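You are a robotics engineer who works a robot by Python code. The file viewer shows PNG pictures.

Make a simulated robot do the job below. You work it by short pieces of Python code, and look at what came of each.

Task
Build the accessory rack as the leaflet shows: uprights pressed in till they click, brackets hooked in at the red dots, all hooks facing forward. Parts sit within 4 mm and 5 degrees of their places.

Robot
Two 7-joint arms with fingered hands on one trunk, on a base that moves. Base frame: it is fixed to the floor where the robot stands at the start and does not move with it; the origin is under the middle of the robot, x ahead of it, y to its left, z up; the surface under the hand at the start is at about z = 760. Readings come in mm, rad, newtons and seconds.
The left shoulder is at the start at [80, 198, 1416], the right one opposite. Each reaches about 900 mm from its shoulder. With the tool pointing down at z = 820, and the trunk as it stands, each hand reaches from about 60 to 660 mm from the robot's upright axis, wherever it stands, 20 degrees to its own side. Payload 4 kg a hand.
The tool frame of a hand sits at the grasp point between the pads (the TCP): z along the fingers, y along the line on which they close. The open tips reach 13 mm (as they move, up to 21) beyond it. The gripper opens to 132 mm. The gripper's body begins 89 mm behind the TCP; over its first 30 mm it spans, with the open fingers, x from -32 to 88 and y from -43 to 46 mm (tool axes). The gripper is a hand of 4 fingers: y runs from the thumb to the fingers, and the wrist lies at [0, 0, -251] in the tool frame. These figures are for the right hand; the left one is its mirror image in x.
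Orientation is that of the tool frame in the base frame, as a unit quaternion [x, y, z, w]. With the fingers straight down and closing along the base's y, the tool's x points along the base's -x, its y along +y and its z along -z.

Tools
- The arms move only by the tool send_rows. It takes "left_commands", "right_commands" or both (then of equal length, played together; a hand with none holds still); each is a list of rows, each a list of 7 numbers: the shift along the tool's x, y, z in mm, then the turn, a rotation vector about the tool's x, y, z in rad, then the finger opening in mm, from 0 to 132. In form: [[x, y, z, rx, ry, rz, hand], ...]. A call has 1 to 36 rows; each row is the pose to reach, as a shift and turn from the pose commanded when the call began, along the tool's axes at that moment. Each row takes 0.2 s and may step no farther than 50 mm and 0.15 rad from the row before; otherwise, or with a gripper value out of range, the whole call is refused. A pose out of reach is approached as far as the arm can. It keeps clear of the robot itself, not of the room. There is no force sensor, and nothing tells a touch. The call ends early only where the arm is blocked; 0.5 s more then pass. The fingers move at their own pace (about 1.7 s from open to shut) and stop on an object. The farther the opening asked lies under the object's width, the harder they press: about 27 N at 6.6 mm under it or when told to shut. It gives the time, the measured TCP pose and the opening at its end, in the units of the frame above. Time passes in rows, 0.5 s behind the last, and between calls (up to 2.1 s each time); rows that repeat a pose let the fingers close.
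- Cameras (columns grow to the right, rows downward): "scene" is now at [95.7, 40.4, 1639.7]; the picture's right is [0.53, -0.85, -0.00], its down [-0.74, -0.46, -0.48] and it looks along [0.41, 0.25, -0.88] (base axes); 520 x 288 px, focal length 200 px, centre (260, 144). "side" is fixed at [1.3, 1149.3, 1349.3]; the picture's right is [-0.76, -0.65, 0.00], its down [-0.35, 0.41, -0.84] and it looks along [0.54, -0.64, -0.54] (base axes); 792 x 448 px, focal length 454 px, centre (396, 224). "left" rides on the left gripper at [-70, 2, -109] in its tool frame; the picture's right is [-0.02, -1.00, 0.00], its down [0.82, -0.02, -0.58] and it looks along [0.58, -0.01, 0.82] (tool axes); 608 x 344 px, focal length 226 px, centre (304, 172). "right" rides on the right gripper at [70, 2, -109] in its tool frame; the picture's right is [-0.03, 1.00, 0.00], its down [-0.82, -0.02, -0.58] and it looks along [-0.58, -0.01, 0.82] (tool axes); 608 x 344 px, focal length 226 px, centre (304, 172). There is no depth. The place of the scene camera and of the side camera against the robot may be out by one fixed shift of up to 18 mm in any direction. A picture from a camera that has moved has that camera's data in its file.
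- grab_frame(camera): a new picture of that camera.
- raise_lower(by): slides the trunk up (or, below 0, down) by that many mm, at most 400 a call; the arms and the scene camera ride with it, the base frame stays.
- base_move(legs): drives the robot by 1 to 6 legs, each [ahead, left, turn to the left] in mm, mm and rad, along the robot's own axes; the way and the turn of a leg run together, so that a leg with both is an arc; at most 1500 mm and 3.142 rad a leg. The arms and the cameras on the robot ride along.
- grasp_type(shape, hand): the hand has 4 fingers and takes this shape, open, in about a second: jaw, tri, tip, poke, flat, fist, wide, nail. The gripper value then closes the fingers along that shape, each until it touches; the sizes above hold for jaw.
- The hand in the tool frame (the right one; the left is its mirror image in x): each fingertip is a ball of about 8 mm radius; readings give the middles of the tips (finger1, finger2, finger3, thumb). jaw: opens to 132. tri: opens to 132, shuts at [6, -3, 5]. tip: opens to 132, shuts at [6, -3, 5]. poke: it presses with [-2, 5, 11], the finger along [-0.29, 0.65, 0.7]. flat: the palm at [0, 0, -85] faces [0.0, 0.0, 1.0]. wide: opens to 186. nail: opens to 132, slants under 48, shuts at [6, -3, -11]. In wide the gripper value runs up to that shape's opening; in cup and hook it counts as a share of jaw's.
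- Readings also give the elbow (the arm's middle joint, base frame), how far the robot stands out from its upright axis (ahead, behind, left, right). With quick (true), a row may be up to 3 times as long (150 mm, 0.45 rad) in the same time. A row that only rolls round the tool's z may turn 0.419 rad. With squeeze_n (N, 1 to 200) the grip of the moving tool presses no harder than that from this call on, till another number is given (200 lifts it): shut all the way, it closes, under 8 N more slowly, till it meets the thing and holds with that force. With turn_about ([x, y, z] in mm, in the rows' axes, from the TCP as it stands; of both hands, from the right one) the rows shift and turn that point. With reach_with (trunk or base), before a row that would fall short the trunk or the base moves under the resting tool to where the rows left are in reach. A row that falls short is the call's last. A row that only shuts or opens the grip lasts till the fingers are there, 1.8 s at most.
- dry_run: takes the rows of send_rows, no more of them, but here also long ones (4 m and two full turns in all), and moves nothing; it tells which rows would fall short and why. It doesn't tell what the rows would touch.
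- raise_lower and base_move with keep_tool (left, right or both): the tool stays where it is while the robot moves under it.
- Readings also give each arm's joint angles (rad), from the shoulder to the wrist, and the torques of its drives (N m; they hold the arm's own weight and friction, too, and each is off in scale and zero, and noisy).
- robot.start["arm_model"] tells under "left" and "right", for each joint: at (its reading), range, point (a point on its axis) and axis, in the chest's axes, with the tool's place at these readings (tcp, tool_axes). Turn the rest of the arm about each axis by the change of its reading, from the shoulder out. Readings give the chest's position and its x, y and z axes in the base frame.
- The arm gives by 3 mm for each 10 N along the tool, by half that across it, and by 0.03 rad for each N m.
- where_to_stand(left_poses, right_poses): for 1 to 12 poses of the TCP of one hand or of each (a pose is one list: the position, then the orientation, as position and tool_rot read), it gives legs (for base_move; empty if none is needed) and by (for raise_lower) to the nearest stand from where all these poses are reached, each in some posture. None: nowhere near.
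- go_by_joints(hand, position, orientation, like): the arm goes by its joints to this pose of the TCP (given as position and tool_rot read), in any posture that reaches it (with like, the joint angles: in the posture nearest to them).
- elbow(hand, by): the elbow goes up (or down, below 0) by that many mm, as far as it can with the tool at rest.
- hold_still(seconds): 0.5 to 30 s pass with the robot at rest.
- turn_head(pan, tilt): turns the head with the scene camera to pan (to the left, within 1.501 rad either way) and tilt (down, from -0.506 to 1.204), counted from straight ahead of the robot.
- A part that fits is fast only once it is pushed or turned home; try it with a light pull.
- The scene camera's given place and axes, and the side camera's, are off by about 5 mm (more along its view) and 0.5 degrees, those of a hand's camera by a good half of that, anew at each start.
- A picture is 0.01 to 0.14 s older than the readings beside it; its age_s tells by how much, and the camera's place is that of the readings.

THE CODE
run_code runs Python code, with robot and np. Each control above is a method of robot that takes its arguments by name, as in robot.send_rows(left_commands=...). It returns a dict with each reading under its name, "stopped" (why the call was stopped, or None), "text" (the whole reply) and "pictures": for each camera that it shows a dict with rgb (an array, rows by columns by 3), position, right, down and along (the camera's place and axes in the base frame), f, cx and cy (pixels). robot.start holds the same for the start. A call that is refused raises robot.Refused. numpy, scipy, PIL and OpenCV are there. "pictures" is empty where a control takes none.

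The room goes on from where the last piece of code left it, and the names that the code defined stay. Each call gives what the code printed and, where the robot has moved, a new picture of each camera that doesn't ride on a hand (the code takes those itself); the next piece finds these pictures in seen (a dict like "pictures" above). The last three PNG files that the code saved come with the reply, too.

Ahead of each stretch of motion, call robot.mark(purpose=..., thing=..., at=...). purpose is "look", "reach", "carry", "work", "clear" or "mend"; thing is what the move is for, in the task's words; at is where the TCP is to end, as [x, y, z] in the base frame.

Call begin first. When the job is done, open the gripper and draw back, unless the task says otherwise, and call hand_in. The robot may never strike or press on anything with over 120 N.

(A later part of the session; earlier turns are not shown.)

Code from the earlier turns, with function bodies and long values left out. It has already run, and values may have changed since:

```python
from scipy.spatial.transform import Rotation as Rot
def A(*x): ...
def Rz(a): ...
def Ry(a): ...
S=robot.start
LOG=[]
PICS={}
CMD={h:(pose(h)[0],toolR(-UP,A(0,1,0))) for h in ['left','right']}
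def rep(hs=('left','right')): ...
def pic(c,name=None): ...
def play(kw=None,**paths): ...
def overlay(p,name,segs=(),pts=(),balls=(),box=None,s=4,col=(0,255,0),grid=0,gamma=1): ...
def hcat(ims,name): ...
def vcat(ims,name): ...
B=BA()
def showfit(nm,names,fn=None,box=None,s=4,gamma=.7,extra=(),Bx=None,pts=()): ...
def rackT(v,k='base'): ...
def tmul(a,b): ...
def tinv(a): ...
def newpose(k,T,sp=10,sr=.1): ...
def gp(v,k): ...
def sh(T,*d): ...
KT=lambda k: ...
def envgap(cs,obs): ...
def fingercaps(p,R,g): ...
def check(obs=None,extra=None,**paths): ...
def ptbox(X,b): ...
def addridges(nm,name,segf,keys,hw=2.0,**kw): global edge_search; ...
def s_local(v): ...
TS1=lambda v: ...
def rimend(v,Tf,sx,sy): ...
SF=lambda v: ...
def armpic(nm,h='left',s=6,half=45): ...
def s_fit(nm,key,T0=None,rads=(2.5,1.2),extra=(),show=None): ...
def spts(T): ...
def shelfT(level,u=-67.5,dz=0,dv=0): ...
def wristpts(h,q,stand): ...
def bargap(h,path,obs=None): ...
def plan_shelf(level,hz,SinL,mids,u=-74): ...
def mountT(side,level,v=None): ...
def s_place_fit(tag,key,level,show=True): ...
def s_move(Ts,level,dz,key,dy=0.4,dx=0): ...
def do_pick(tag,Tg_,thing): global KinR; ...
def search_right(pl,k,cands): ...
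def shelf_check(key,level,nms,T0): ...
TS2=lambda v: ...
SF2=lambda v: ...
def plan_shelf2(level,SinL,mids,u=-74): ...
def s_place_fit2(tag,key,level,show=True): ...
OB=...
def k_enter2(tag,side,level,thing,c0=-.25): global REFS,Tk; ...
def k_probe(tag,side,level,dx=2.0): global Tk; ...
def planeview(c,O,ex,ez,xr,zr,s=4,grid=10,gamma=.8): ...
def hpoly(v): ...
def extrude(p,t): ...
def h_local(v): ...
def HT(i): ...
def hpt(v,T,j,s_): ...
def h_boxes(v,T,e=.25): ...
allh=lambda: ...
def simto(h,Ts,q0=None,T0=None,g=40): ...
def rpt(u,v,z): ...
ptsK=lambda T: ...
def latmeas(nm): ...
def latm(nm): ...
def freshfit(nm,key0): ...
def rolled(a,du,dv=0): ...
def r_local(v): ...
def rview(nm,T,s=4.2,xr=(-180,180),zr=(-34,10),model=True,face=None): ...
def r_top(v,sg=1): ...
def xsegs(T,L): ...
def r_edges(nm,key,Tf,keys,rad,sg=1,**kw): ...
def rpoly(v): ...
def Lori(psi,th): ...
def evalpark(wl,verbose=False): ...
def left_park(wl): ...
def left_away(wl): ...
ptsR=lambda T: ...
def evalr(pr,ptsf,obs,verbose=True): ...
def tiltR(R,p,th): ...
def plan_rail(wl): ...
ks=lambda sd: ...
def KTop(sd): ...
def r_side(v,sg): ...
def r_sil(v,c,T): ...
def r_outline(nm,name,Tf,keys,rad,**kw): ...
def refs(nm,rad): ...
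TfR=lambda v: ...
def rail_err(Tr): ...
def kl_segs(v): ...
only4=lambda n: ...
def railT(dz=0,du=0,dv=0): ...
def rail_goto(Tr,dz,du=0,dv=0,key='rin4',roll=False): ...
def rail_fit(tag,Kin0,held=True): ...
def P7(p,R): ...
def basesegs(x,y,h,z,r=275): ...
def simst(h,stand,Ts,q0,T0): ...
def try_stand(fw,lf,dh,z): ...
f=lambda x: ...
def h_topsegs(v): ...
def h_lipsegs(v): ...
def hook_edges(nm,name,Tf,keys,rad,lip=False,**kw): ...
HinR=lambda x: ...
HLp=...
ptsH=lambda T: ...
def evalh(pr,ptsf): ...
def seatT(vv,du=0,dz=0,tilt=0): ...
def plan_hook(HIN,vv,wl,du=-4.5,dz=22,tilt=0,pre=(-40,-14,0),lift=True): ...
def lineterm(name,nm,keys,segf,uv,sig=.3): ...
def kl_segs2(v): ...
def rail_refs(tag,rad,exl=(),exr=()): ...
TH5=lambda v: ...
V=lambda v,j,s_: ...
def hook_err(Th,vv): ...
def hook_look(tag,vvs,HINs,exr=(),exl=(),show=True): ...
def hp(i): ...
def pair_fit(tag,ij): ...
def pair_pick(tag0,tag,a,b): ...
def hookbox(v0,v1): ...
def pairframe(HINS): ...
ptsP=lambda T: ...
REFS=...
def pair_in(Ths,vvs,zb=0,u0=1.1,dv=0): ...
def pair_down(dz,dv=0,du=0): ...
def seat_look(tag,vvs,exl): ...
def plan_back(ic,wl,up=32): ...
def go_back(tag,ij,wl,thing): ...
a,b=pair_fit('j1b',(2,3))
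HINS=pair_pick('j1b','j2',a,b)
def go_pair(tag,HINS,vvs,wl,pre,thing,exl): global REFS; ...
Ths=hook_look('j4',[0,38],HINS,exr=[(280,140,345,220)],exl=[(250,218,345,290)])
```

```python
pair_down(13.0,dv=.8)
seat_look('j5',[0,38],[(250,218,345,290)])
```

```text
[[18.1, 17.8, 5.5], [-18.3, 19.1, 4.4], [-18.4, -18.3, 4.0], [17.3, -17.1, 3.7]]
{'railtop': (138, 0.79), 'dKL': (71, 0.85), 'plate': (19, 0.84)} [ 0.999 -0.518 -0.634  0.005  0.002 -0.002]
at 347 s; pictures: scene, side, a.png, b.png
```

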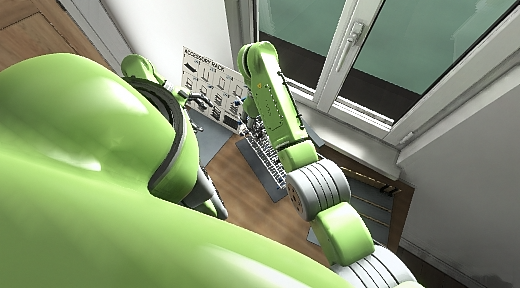

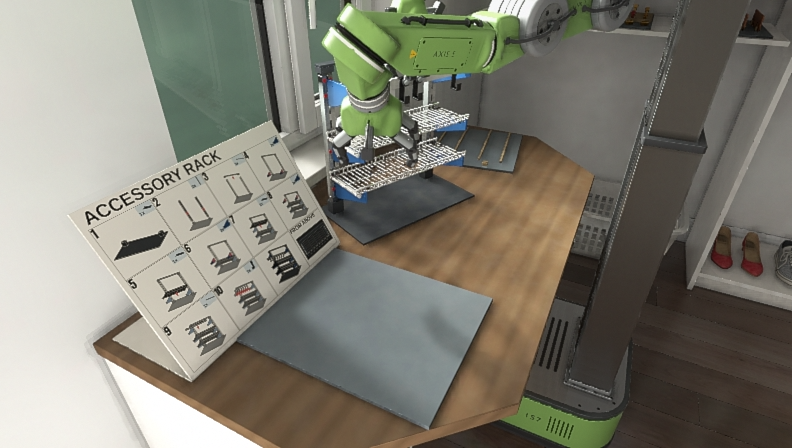

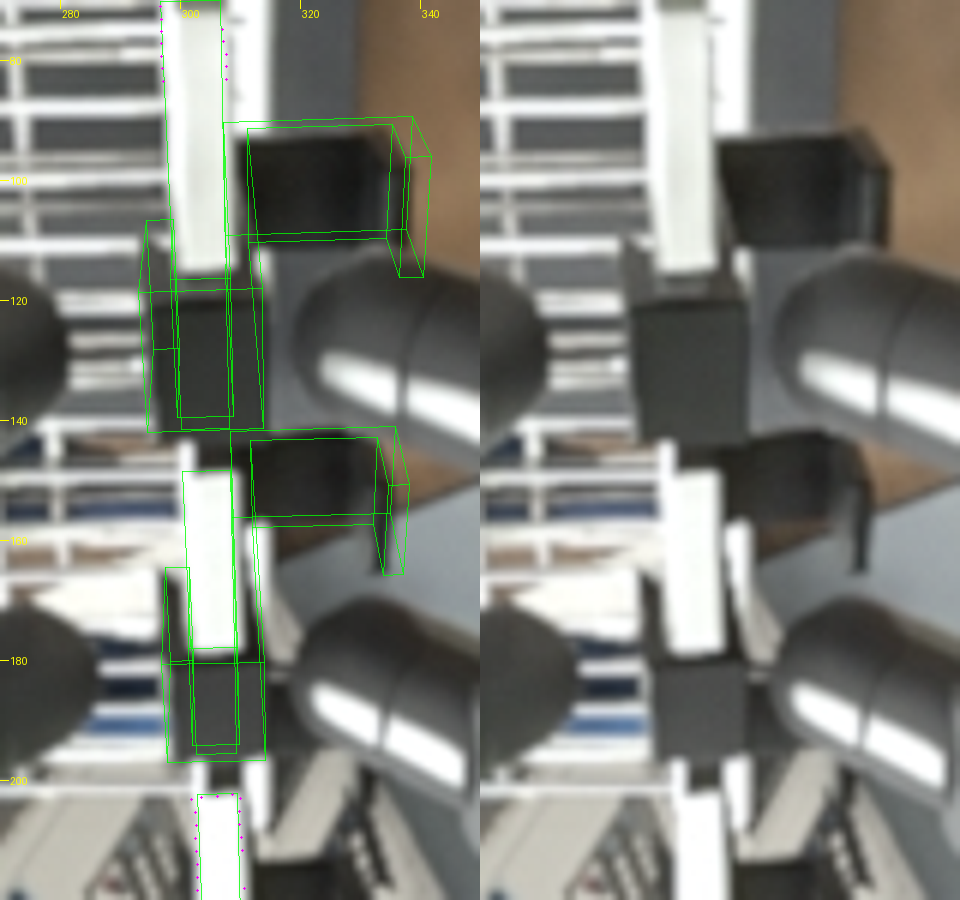

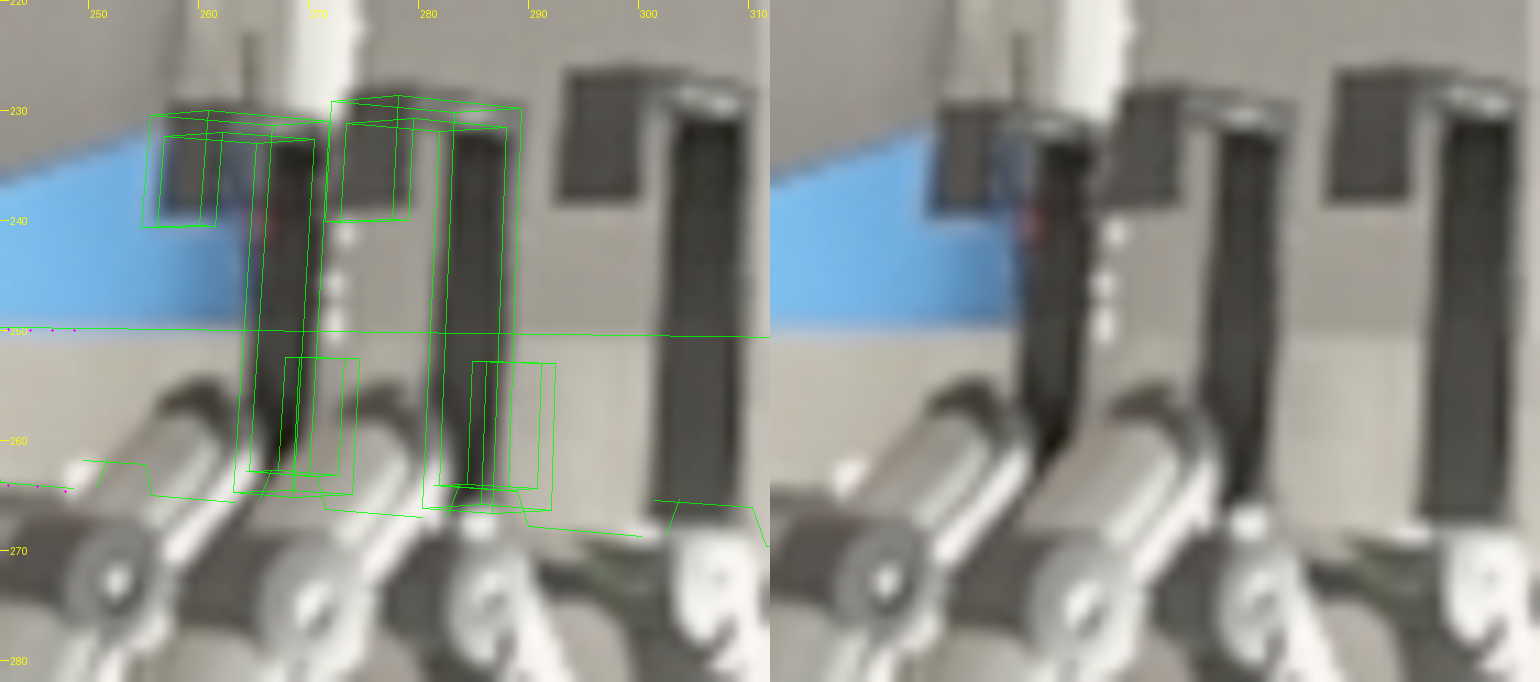

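```python
pic('left','j5b_left');pic('right','j5b_right')
bx=(195,218,385,285)
vcat([overlay(B.cam(n),None,s=8,gamma=.7,box=bx,grid=10) for n in('j4_left','j5_left')],'a.png')
hcat([overlay(B.cam(n),None,s=4.3,gamma=.8,box=(262,0,358,300),grid=20) for n in('j3_right','j4_right','j5_right','j5b_right')],'b.png')
print(PICS['j5b_left'].get('age_s'),S['right_fingertips'])
```

```text
0.107 [[18.1, 17.8, 5.5], [-18.3, 19.1, 4.4], [-18.4, -18.3, 4.0], [17.3, -17.1, 3.7]]
at 347 s; pictures: a.png, b.png
```

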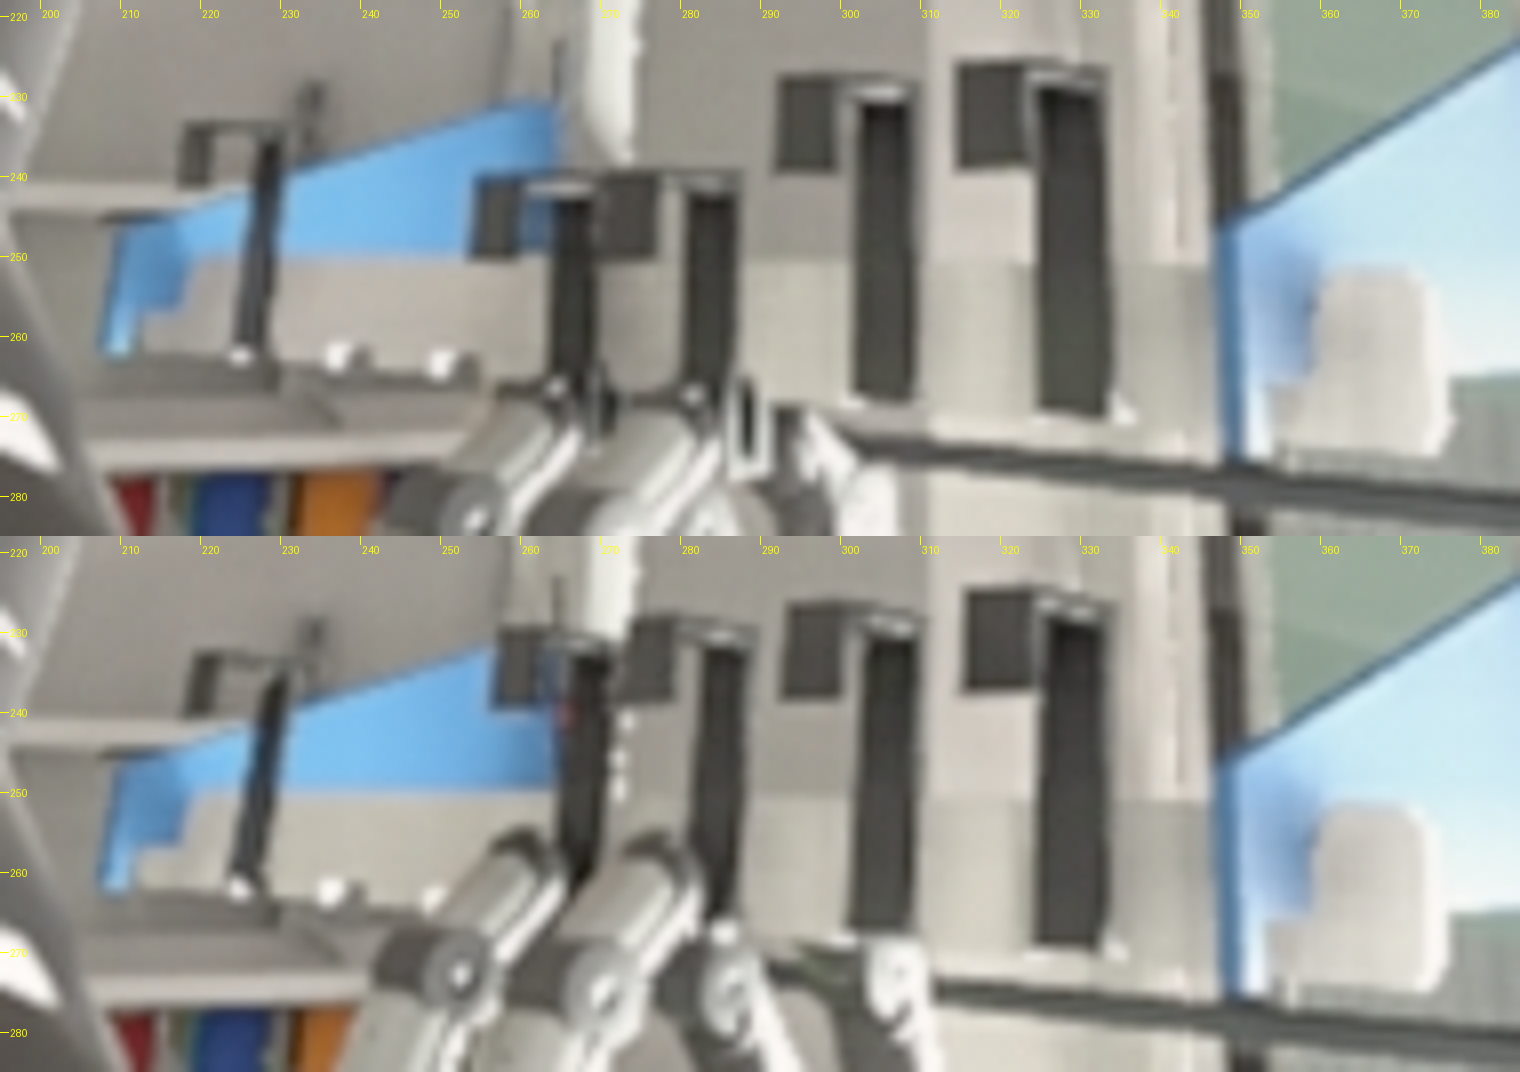

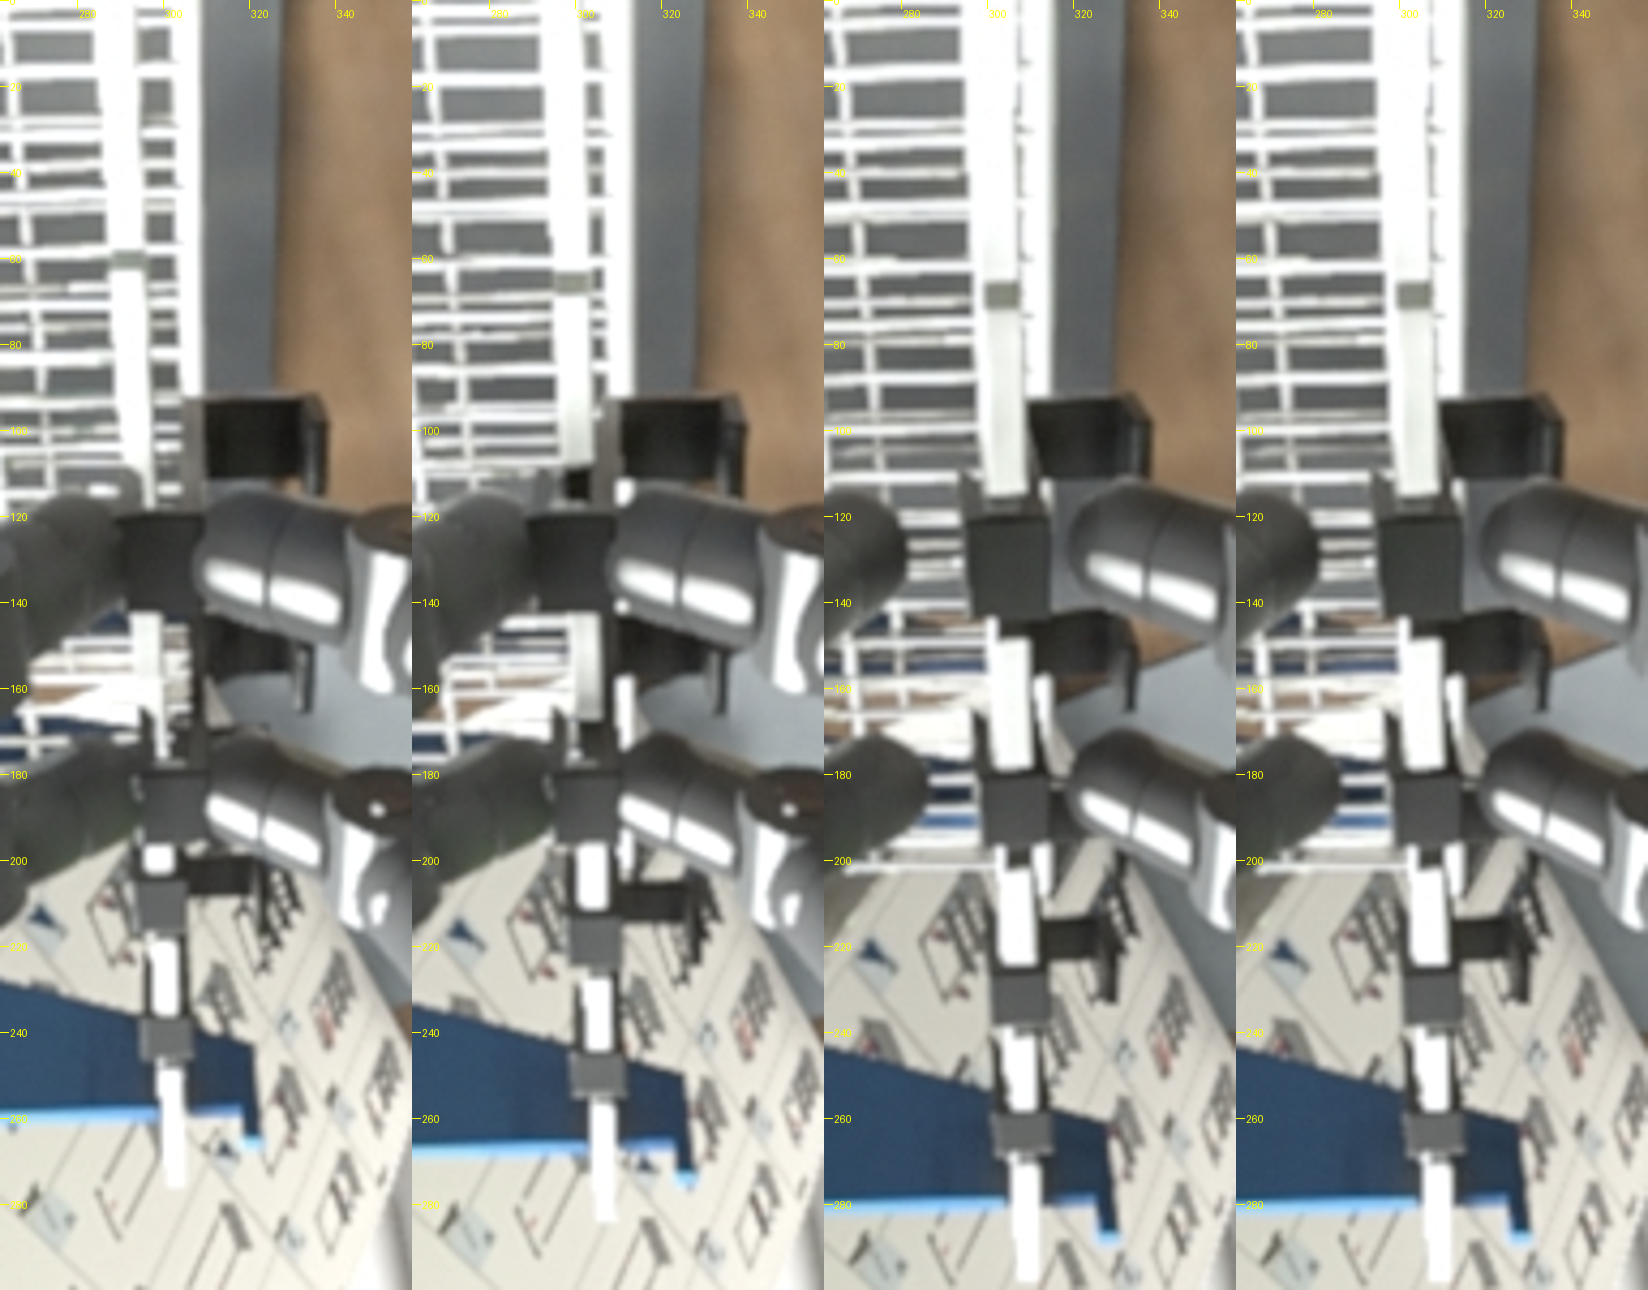

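```python
a=overlay(B.cam('j5b_right'),None,s=11,gamma=.6,box=(285,85,345,200),grid=5);b=overlay(B.cam('i5_right'),None,s=11,gamma=.6,box=(285,85,345,200),grid=5)
hcat([a,b],'a.png')
```

```text
at 347 s; pictures: a.png
```

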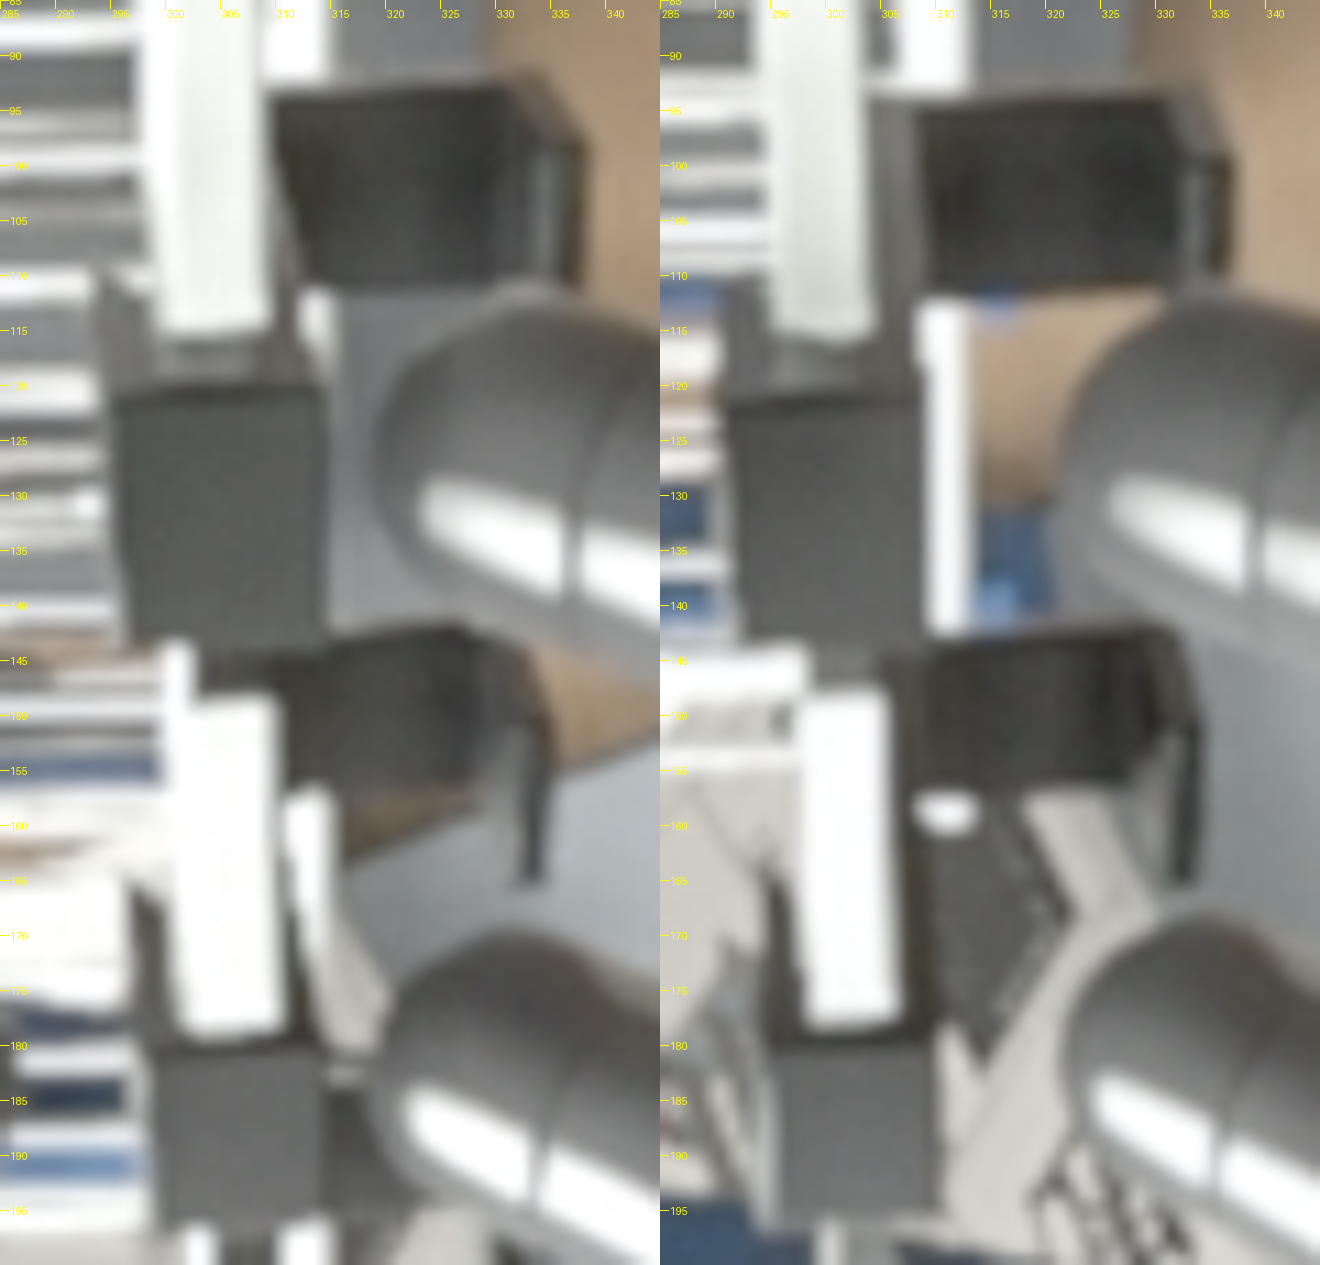

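```python
RAILM0=gp(B.v,'RAILM');RM1=tmul(RAILM0,(A(0,0,-16)-Ry(-.05)@A(0,0,-16),Ry(-.05)))
B.terms=[t for t in B.terms if 'RAILM' not in t[1]]
newpose('RAILM',RM1,.5,.002);B.sg['RAILM'][3:5]=.01
nr,nl='j5b_right','j5b_left';B.usepic(nr);B.usepic(nl);B.v['d_'+nl][:]=B.v['d_h5_left'];B.sg['d_'+nr][:]=[1,1,1,.004,.004,.003]
newpose('HS0',sh(RM1,0,0,-1.4),1,.04);B.sg['HS0'][2]=.3
V=lambda v,j,s_:hpt(v,gp(v,'HS0'),j,s_)
B.points('hs0@'+nr,nr,['HS0'],lambda v:np.array([V(v,0,-1),V(v,1,-1),V(v,0,1),V(v,1,1),V(v,2,-1),V(v,3,-1),V(v,6,-1),V(v,5,-1),V(v,11,-1)]),[(295,121.7),(314.7,120.8),(296.2,143.8),(315,143),(309.3,93.5),(330.8,92.7),(333.7,91.3),(338.3,98),(293.6,109.5)],sig=.5)
for rad in(2,1.5,1.2):
    rail_refs('j5b',rad,exr=[(280,0,300,200),(280,110,345,148),(280,176,345,200)],exl=[(250,218,345,290)])
    B.solve(free=['d_'+nl,'d_'+nr,'RAILM','HS0'],iters=6,verbose=rad<1.3,only=lambda n:n.split('@')[-1] in(nl,nr))
B.pr('d_'+nr,'RAILM','HS0')
def inrack(T): E=tmul(tinv(rackT(B.v)),T);return E[0].round(2),np.degrees(Rot.from_matrix(E[1]).as_rotvec()).round(2)
print('rail',inrack(gp(B.v,'RAILM')),'was',inrack(RAILM0),'hook',inrack(gp(B.v,'HS0')))
sg=[tuple(x) for x in xsegs(gp(B.v,'HS0'),h_local(B.v))]
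showfit(nr,['railtop','dKL'],'a.png',s=4.5,gamma=.8,box=(250,0,360,300),extra=sg)
```

```text
{'hs0@j5b_right': 0.98, 'railtop@j5b_right': 0.78, 'dKL@j5b_right': 0.57, 'plate@j5b_right': 0.96, 'dKL@j5b_left': 0.49, 'dKR@j5b_left': 1.07, 'rail@j5b_left': 0.67, 'plate@j5b_left': 0.69}
d_j5b_right [ 0.0846 -1.4143  0.6886 -0.0006  0.0007 -0.0009] +- [0.1897 0.2882 0.3024 0.0021 0.0012 0.0013]
RAILM [-0.2933  0.0783  0.3708 -0.0017 -0.0003 -0.0001] +- [0.2102 0.2787 0.1904 0.0022 0.0089 0.0013]
HS0 [-0.441   0.9774 -0.0428 -0.0114 -0.0201 -0.0045] +- [0.2429 0.3253 0.2912 0.007  0.0054 0.0113]
rail (array([-114.83,   -0.97,  332.81]), array([-0.11, -2.92,  0.07])) was (array([-113.73,   -0.99,  332.46]), array([-0.02, -0.02,  0.07])) hook (array([-115.08,   -0.11,  331.  ]), array([-0.44, -4.14, -0.17]))
at 347 s; pictures: a.png
```

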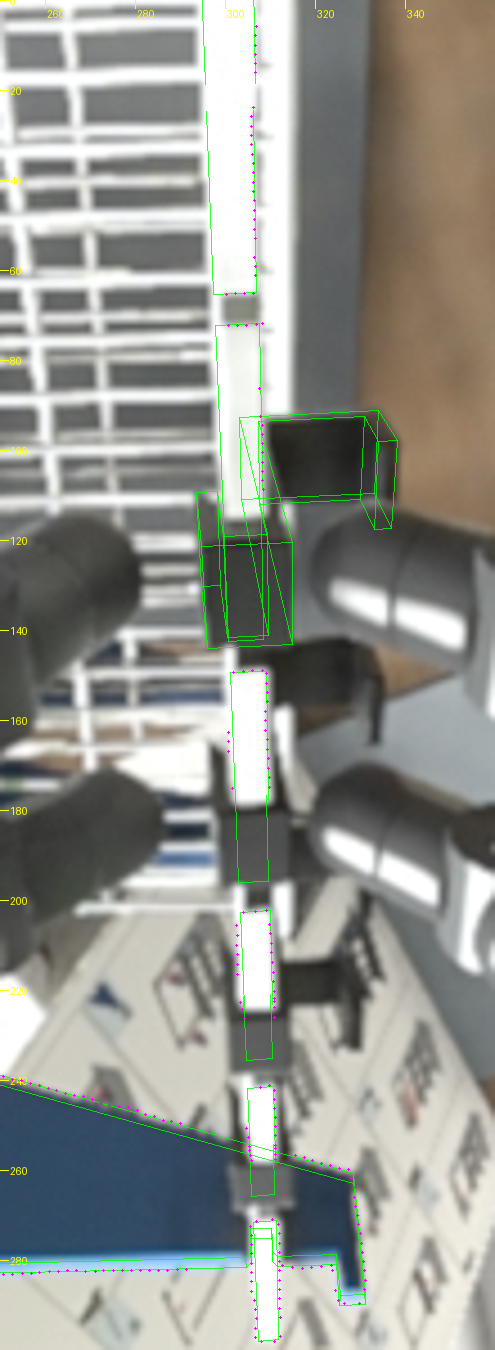

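```python
OB.insert(6,hookbox(0,38))
pC,RC=CMD['right']
a,b=go_back('l1',(0,1),[(578,320,1136,0,.06),(566,190,1138,.15,.2),(700,20,1030,.6,.08)],'sixth and seventh hooks')
```

```text
[-8, 7, 18, 23, 20, 18, 22, 22, 37, 60, 86, 118, 149, 170, 139, 108, 80, 55, 33, 17, 12]
{'arms': (117, 0), 'right': {'col': 23, 'env': 68, 'fing': (-8, 0), 'm': 0.09, 'q6': 1.65, 'q': [0.2, 0.47, 0.5, 0.41, 2.64, 1.65, -0.84]}}
dry 21 rows: every row is in reach
left at [ 491.2  606.3 1030.6] off [0.5 1.2 0.3] rot off [0.001 0.002 0.001] w 98.7 q [ 1.09 -0.01  1.26  0.44  1.84 -2.88 -2.38]
right at [914.4 -96.6 866. ] off [-0.4  0.2  0.2] rot off [0.003 0.001 0.   ] w 25.5 q [ 0.2   0.44  0.53  0.44  2.63  1.69 -0.85]
t 352.2 stand [ 266.2     50.9      0.245 1421.3  ]
{'HP0@l1_right': 0.79, 'HP1@l1_right': 1.29}
HP0 [-0.9956 -2.6053  0.0342  0.0005 -0.0001  0.0006] +- [0.0983 0.1344 0.2978 0.012  0.012  0.0108]
HP1 [-2.6732  1.4892  0.0752 -0.0064 -0.0023 -0.0007] +- [0.1692 0.206  0.2959 0.0112 0.0118 0.0114]
spacing 41.89 heading 0.384
at 352 s; pictures: scene, side, a.png, b.png
```

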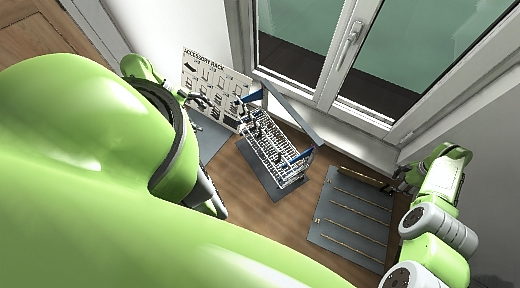

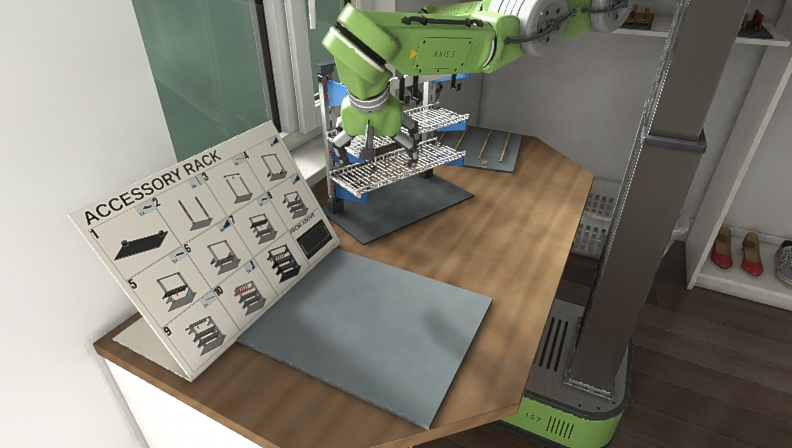

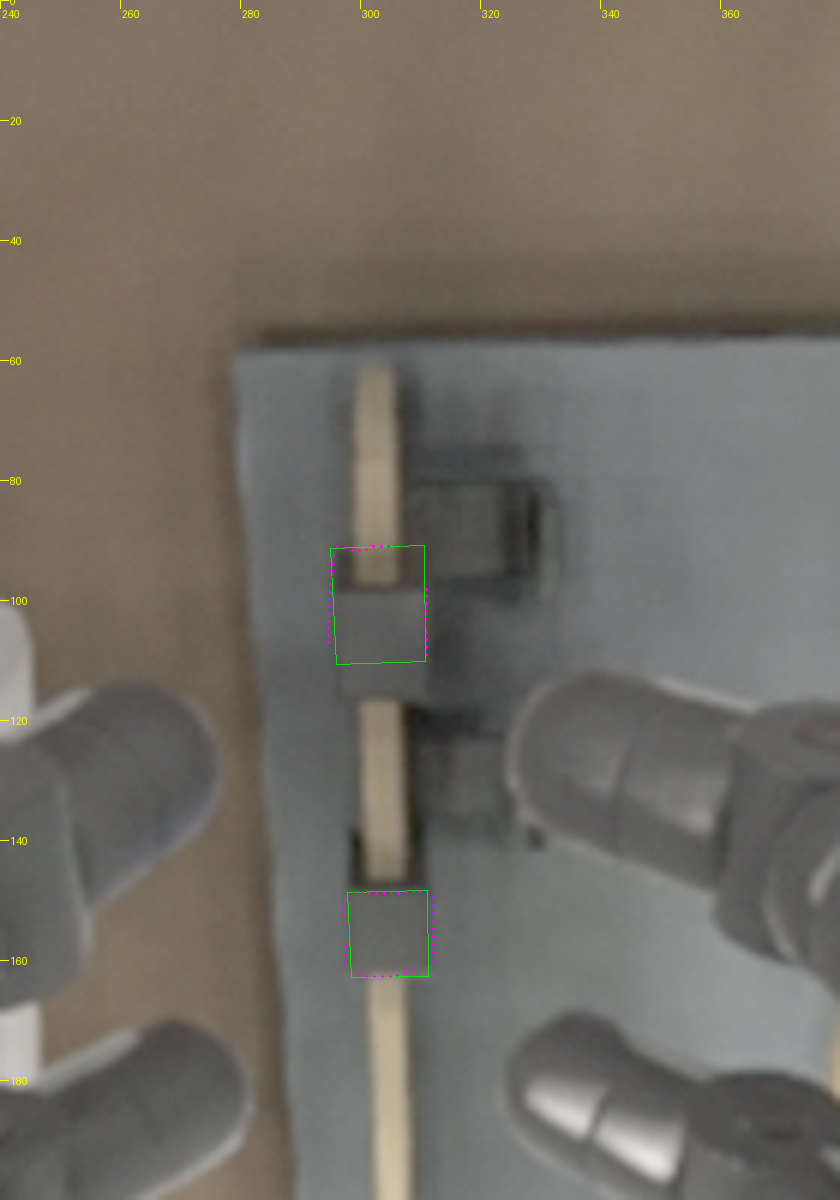

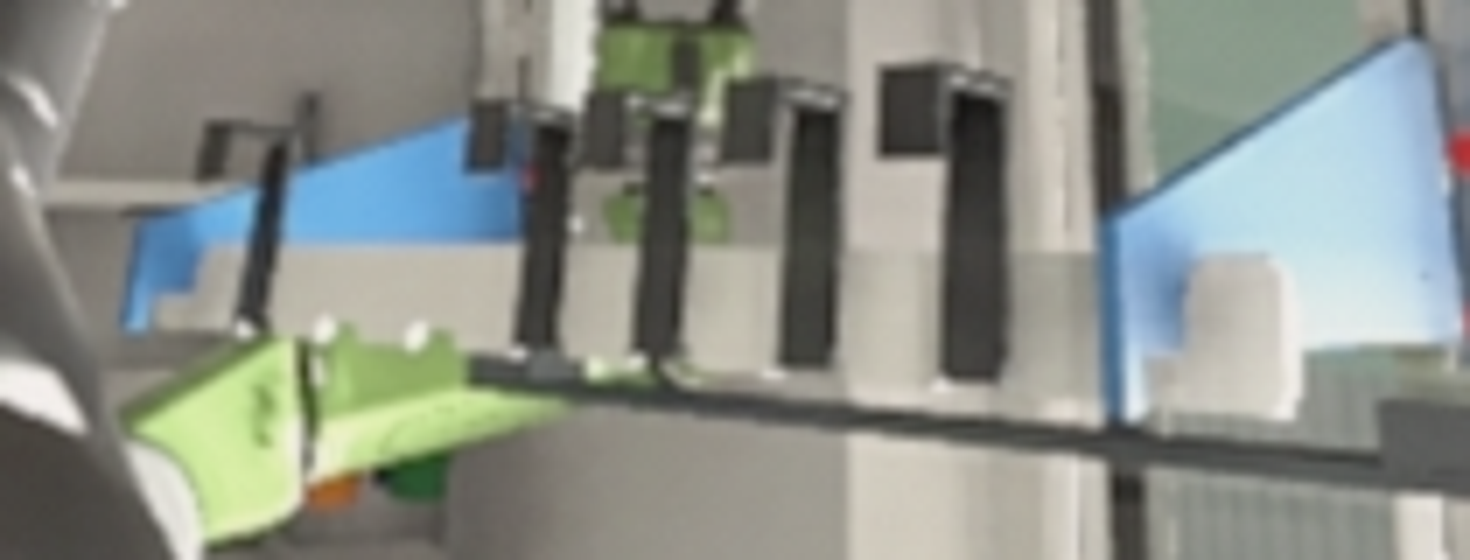

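```python
hp_old=hp
def hp(i): return hp_old(i)+(Rz(.384)@A(-1.6,2.6,0) if i<2 else 0)
a,b=pair_fit('l1b',(0,1))
```

```text
{'HP0@l1b_right': 0.84, 'HP1@l1b_right': 1.41}
HP0 [-0.2846  0.0754  0.0117 -0.005  -0.0024  0.0045] +- [0.11   0.1305 0.2952 0.0115 0.0118 0.0106]
HP1 [-0.1885 -0.2659  0.0054 -0.0068 -0.0028 -0.001 ] +- [0.1781 0.2082 0.296  0.0113 0.0118 0.0114]
spacing 37.11 heading 0.385
at 352 s; pictures: a.png
```

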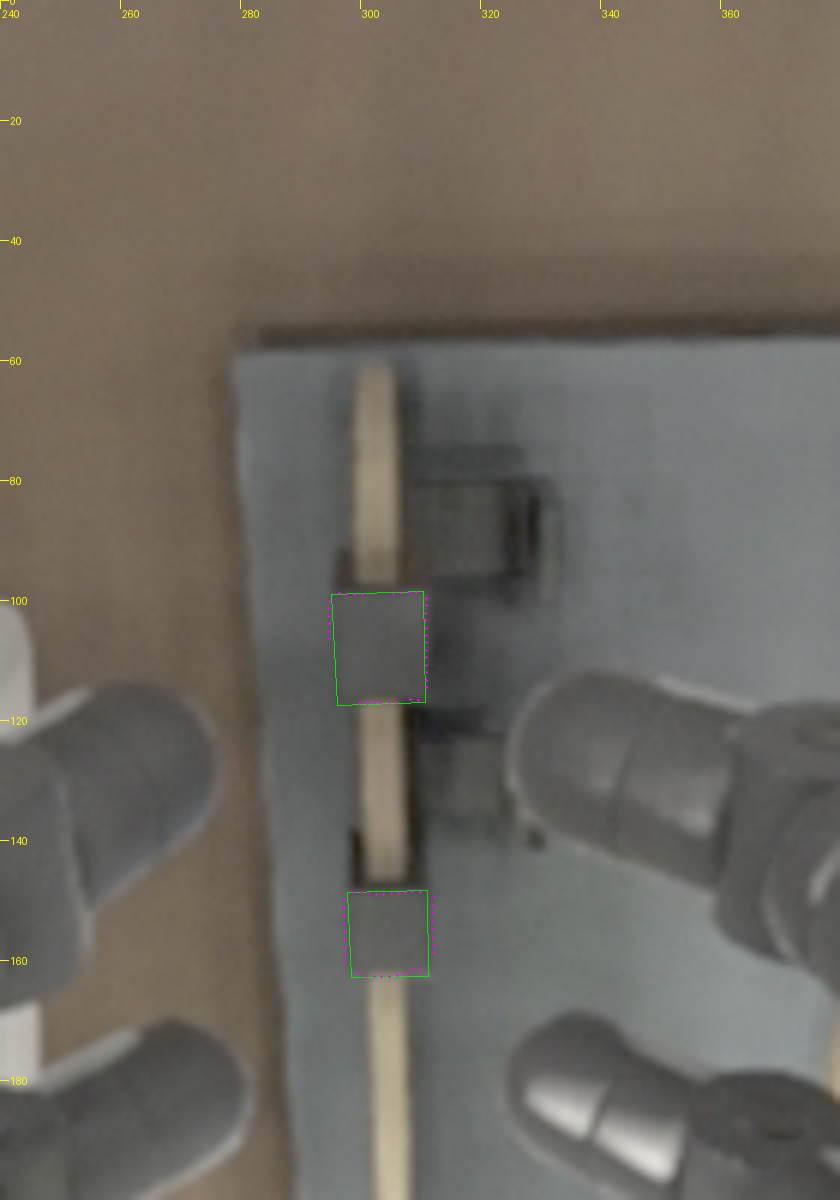

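```python
HINS=pair_pick('l1b','l2',a-A(0,0,.5),b-A(0,0,.5))
```

```text
{'arms': (290, 0), 'right': {'col': 157, 'env': 56, 'fing': (-10, 5), 'm': 0.16, 'q6': 1.5, 'q': [0.19, 0.56, 0.33, 0.38, 2.7, 1.5, -0.77]}}
dry 9 rows: every row is in reach
right at [912.6 -95.4 824.8] off [ 0.2 -0.2  1.3] rot off [-0.004  0.     0.003] w 12.1 q [ 0.19  0.55  0.34  0.39  2.7   1.51 -0.77]
t 355.7 stand [ 267.3     51.8      0.245 1422.1  ]
[[18.5, 10.9, 2.8], [-17.7, 10.8, 3.1], [-18.4, -11.0, 3.3], [19.4, -11.0, 4.4]]
[18.32 -0.41 -0.64] [ 0.006  0.    -0.001]
[-20.47  -0.58  -0.95] [-0.002  0.    -0.013]
at 356 s; pictures: scene, side, a.png
```

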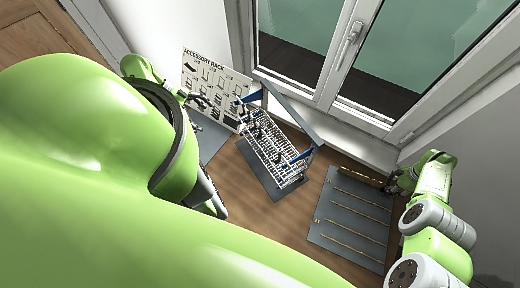

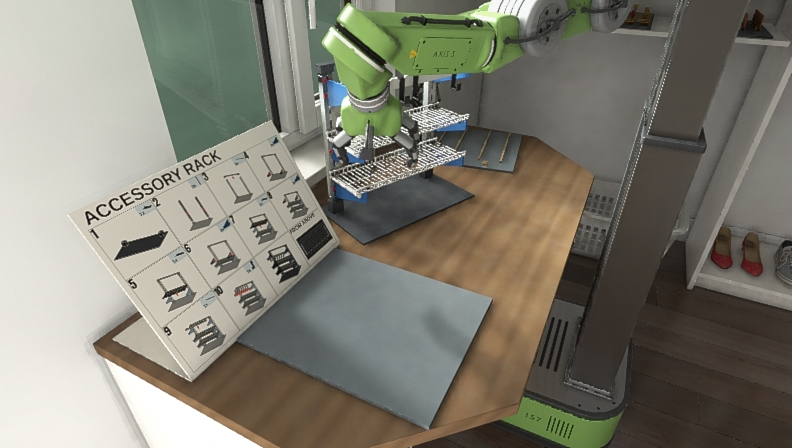

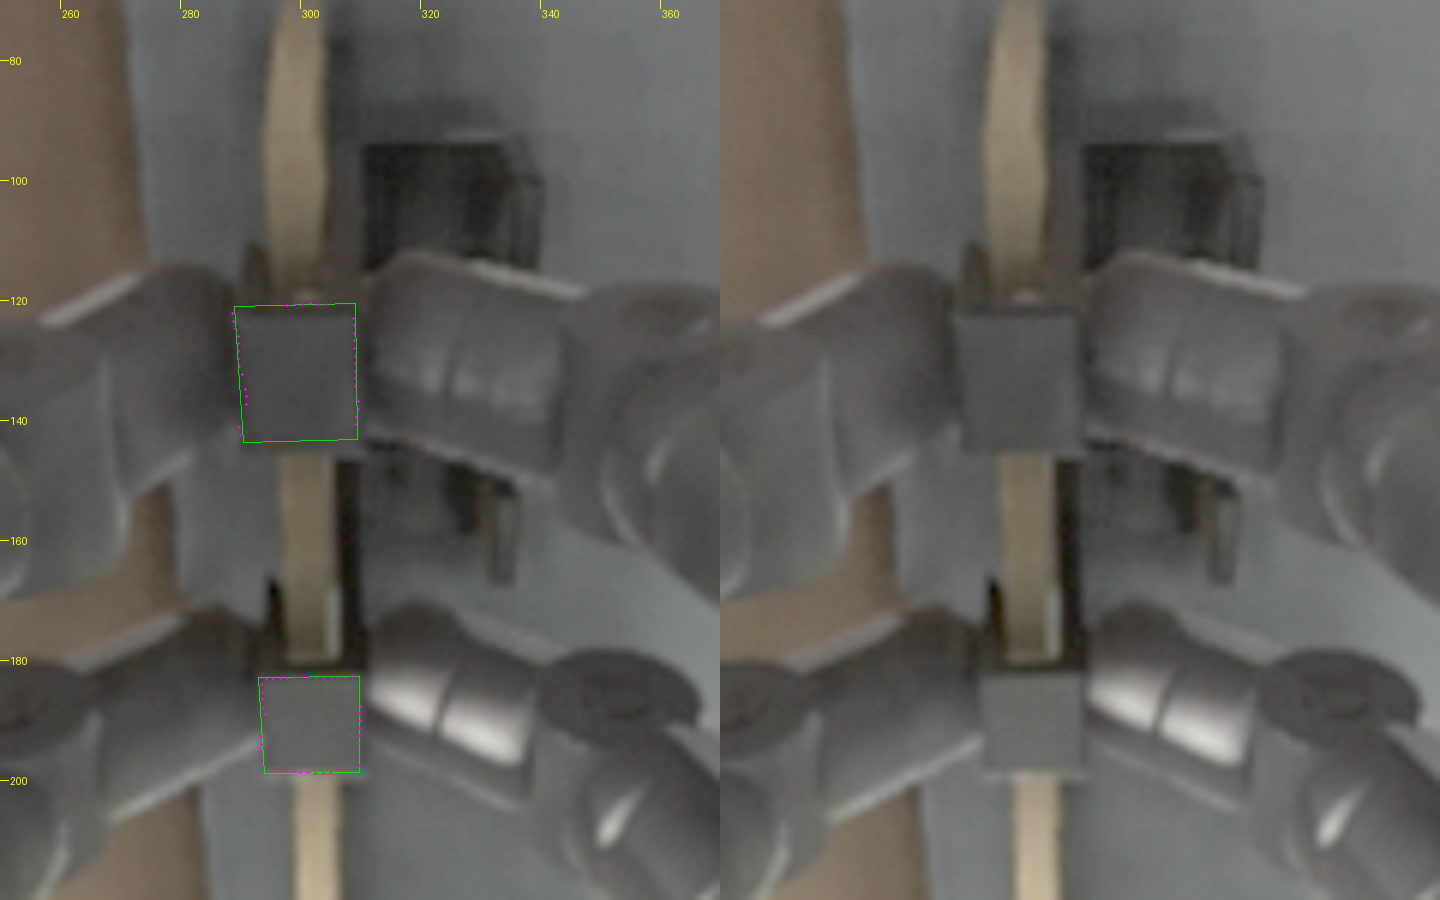

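```python
HINS[0]=(A(17.2,-.3,-.8),HINS[0][1])
def floorT(vv): Rm=gp(B.v,'RAILM');return (sh(Rm,0,vv,-3.9)[0]+A(0,0,2.5),rackT(B.v)[1])
def hook_err(Th,vv):
    E=tmul(tinv(floorT(vv)),Th);return E[0].round(2),Rot.from_matrix(E[1]).as_rotvec().round(3)
RW=(floorT(0)[0]+A(0,0,1.4),rackT(B.v)[1]);print(inrack(RW))
Ths=go_pair('l3',HINS,[-76,-38],[(570,40,995,.6,.03),(482,190,1105,.95,.13),(505,270,1122,1,.08)],(-38,-8,1),'sixth and seventh hooks',[(225,218,345,290)])
```

```text
(array([-114.63,   -0.98,  332.82]), array([0., 0., 0.]))
25 load [0, 0, 0, 0, 0, 22, 53, 84, 117, 149, 165, 153, 143, 126, 99, 73, 58, 46, 40, 34, 26, 16, 18, 4, 2] 
  fing [-9, -8, -6, 1, 18, 34, 60, 90, 121, 153, 162, 146, 137, 126, 105, 73, 48, 35, 22, 22, 17, 15, 10, 5, 5] 
  m 0.06 19 err 0.0 col 21
{'arms': (94, 18), 'right': {'col': 21, 'env': 60, 'fing': (-9, 0), 'm': 0.06, 'q6': 1.53, 'q': [-0.93, 0.1, 1.34, 0.58, 1.95, 2.75, 0.18]}}
dry 25 rows: every row is in reach
left at [ 491.3  606.8 1030.4] off [0.6 1.7 0.1] rot off [-0.002  0.001  0.001] w 98.7 q [ 1.09 -0.01  1.22  0.48  1.84 -2.88 -2.38]
right at [ 574.4  320.5 1120.2] off [ 0.4  0.  -0.7] rot off [ 0.     0.003 -0.002] w 12.0 q [-0.93  0.09  1.38  0.54  2.03  2.66  0.26]
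t 361.9 stand [ 265.6     52.4      0.245 1429.5  ]
[[17.8, 10.0, 2.4], [-18.3, 12.1, 3.6], [-18.7, -9.1, 3.4], [19.3, -10.6, 4.2]]
{'railtop': (127, 0.55), 'dKL': (64, 0.43), 'plate': (19, 0.99)} [ 0.139  0.451 -0.099  0.001  0.002  0.   ]
-76 (array([-3.73,  0.91, 21.66]), array([ 0.006,  0.003, -0.004]))
-38 (array([-3.28,  0.58, 21.91]), array([-0.001,  0.004, -0.016]))
at 362 s; pictures: scene, side, a.png, b.png
```

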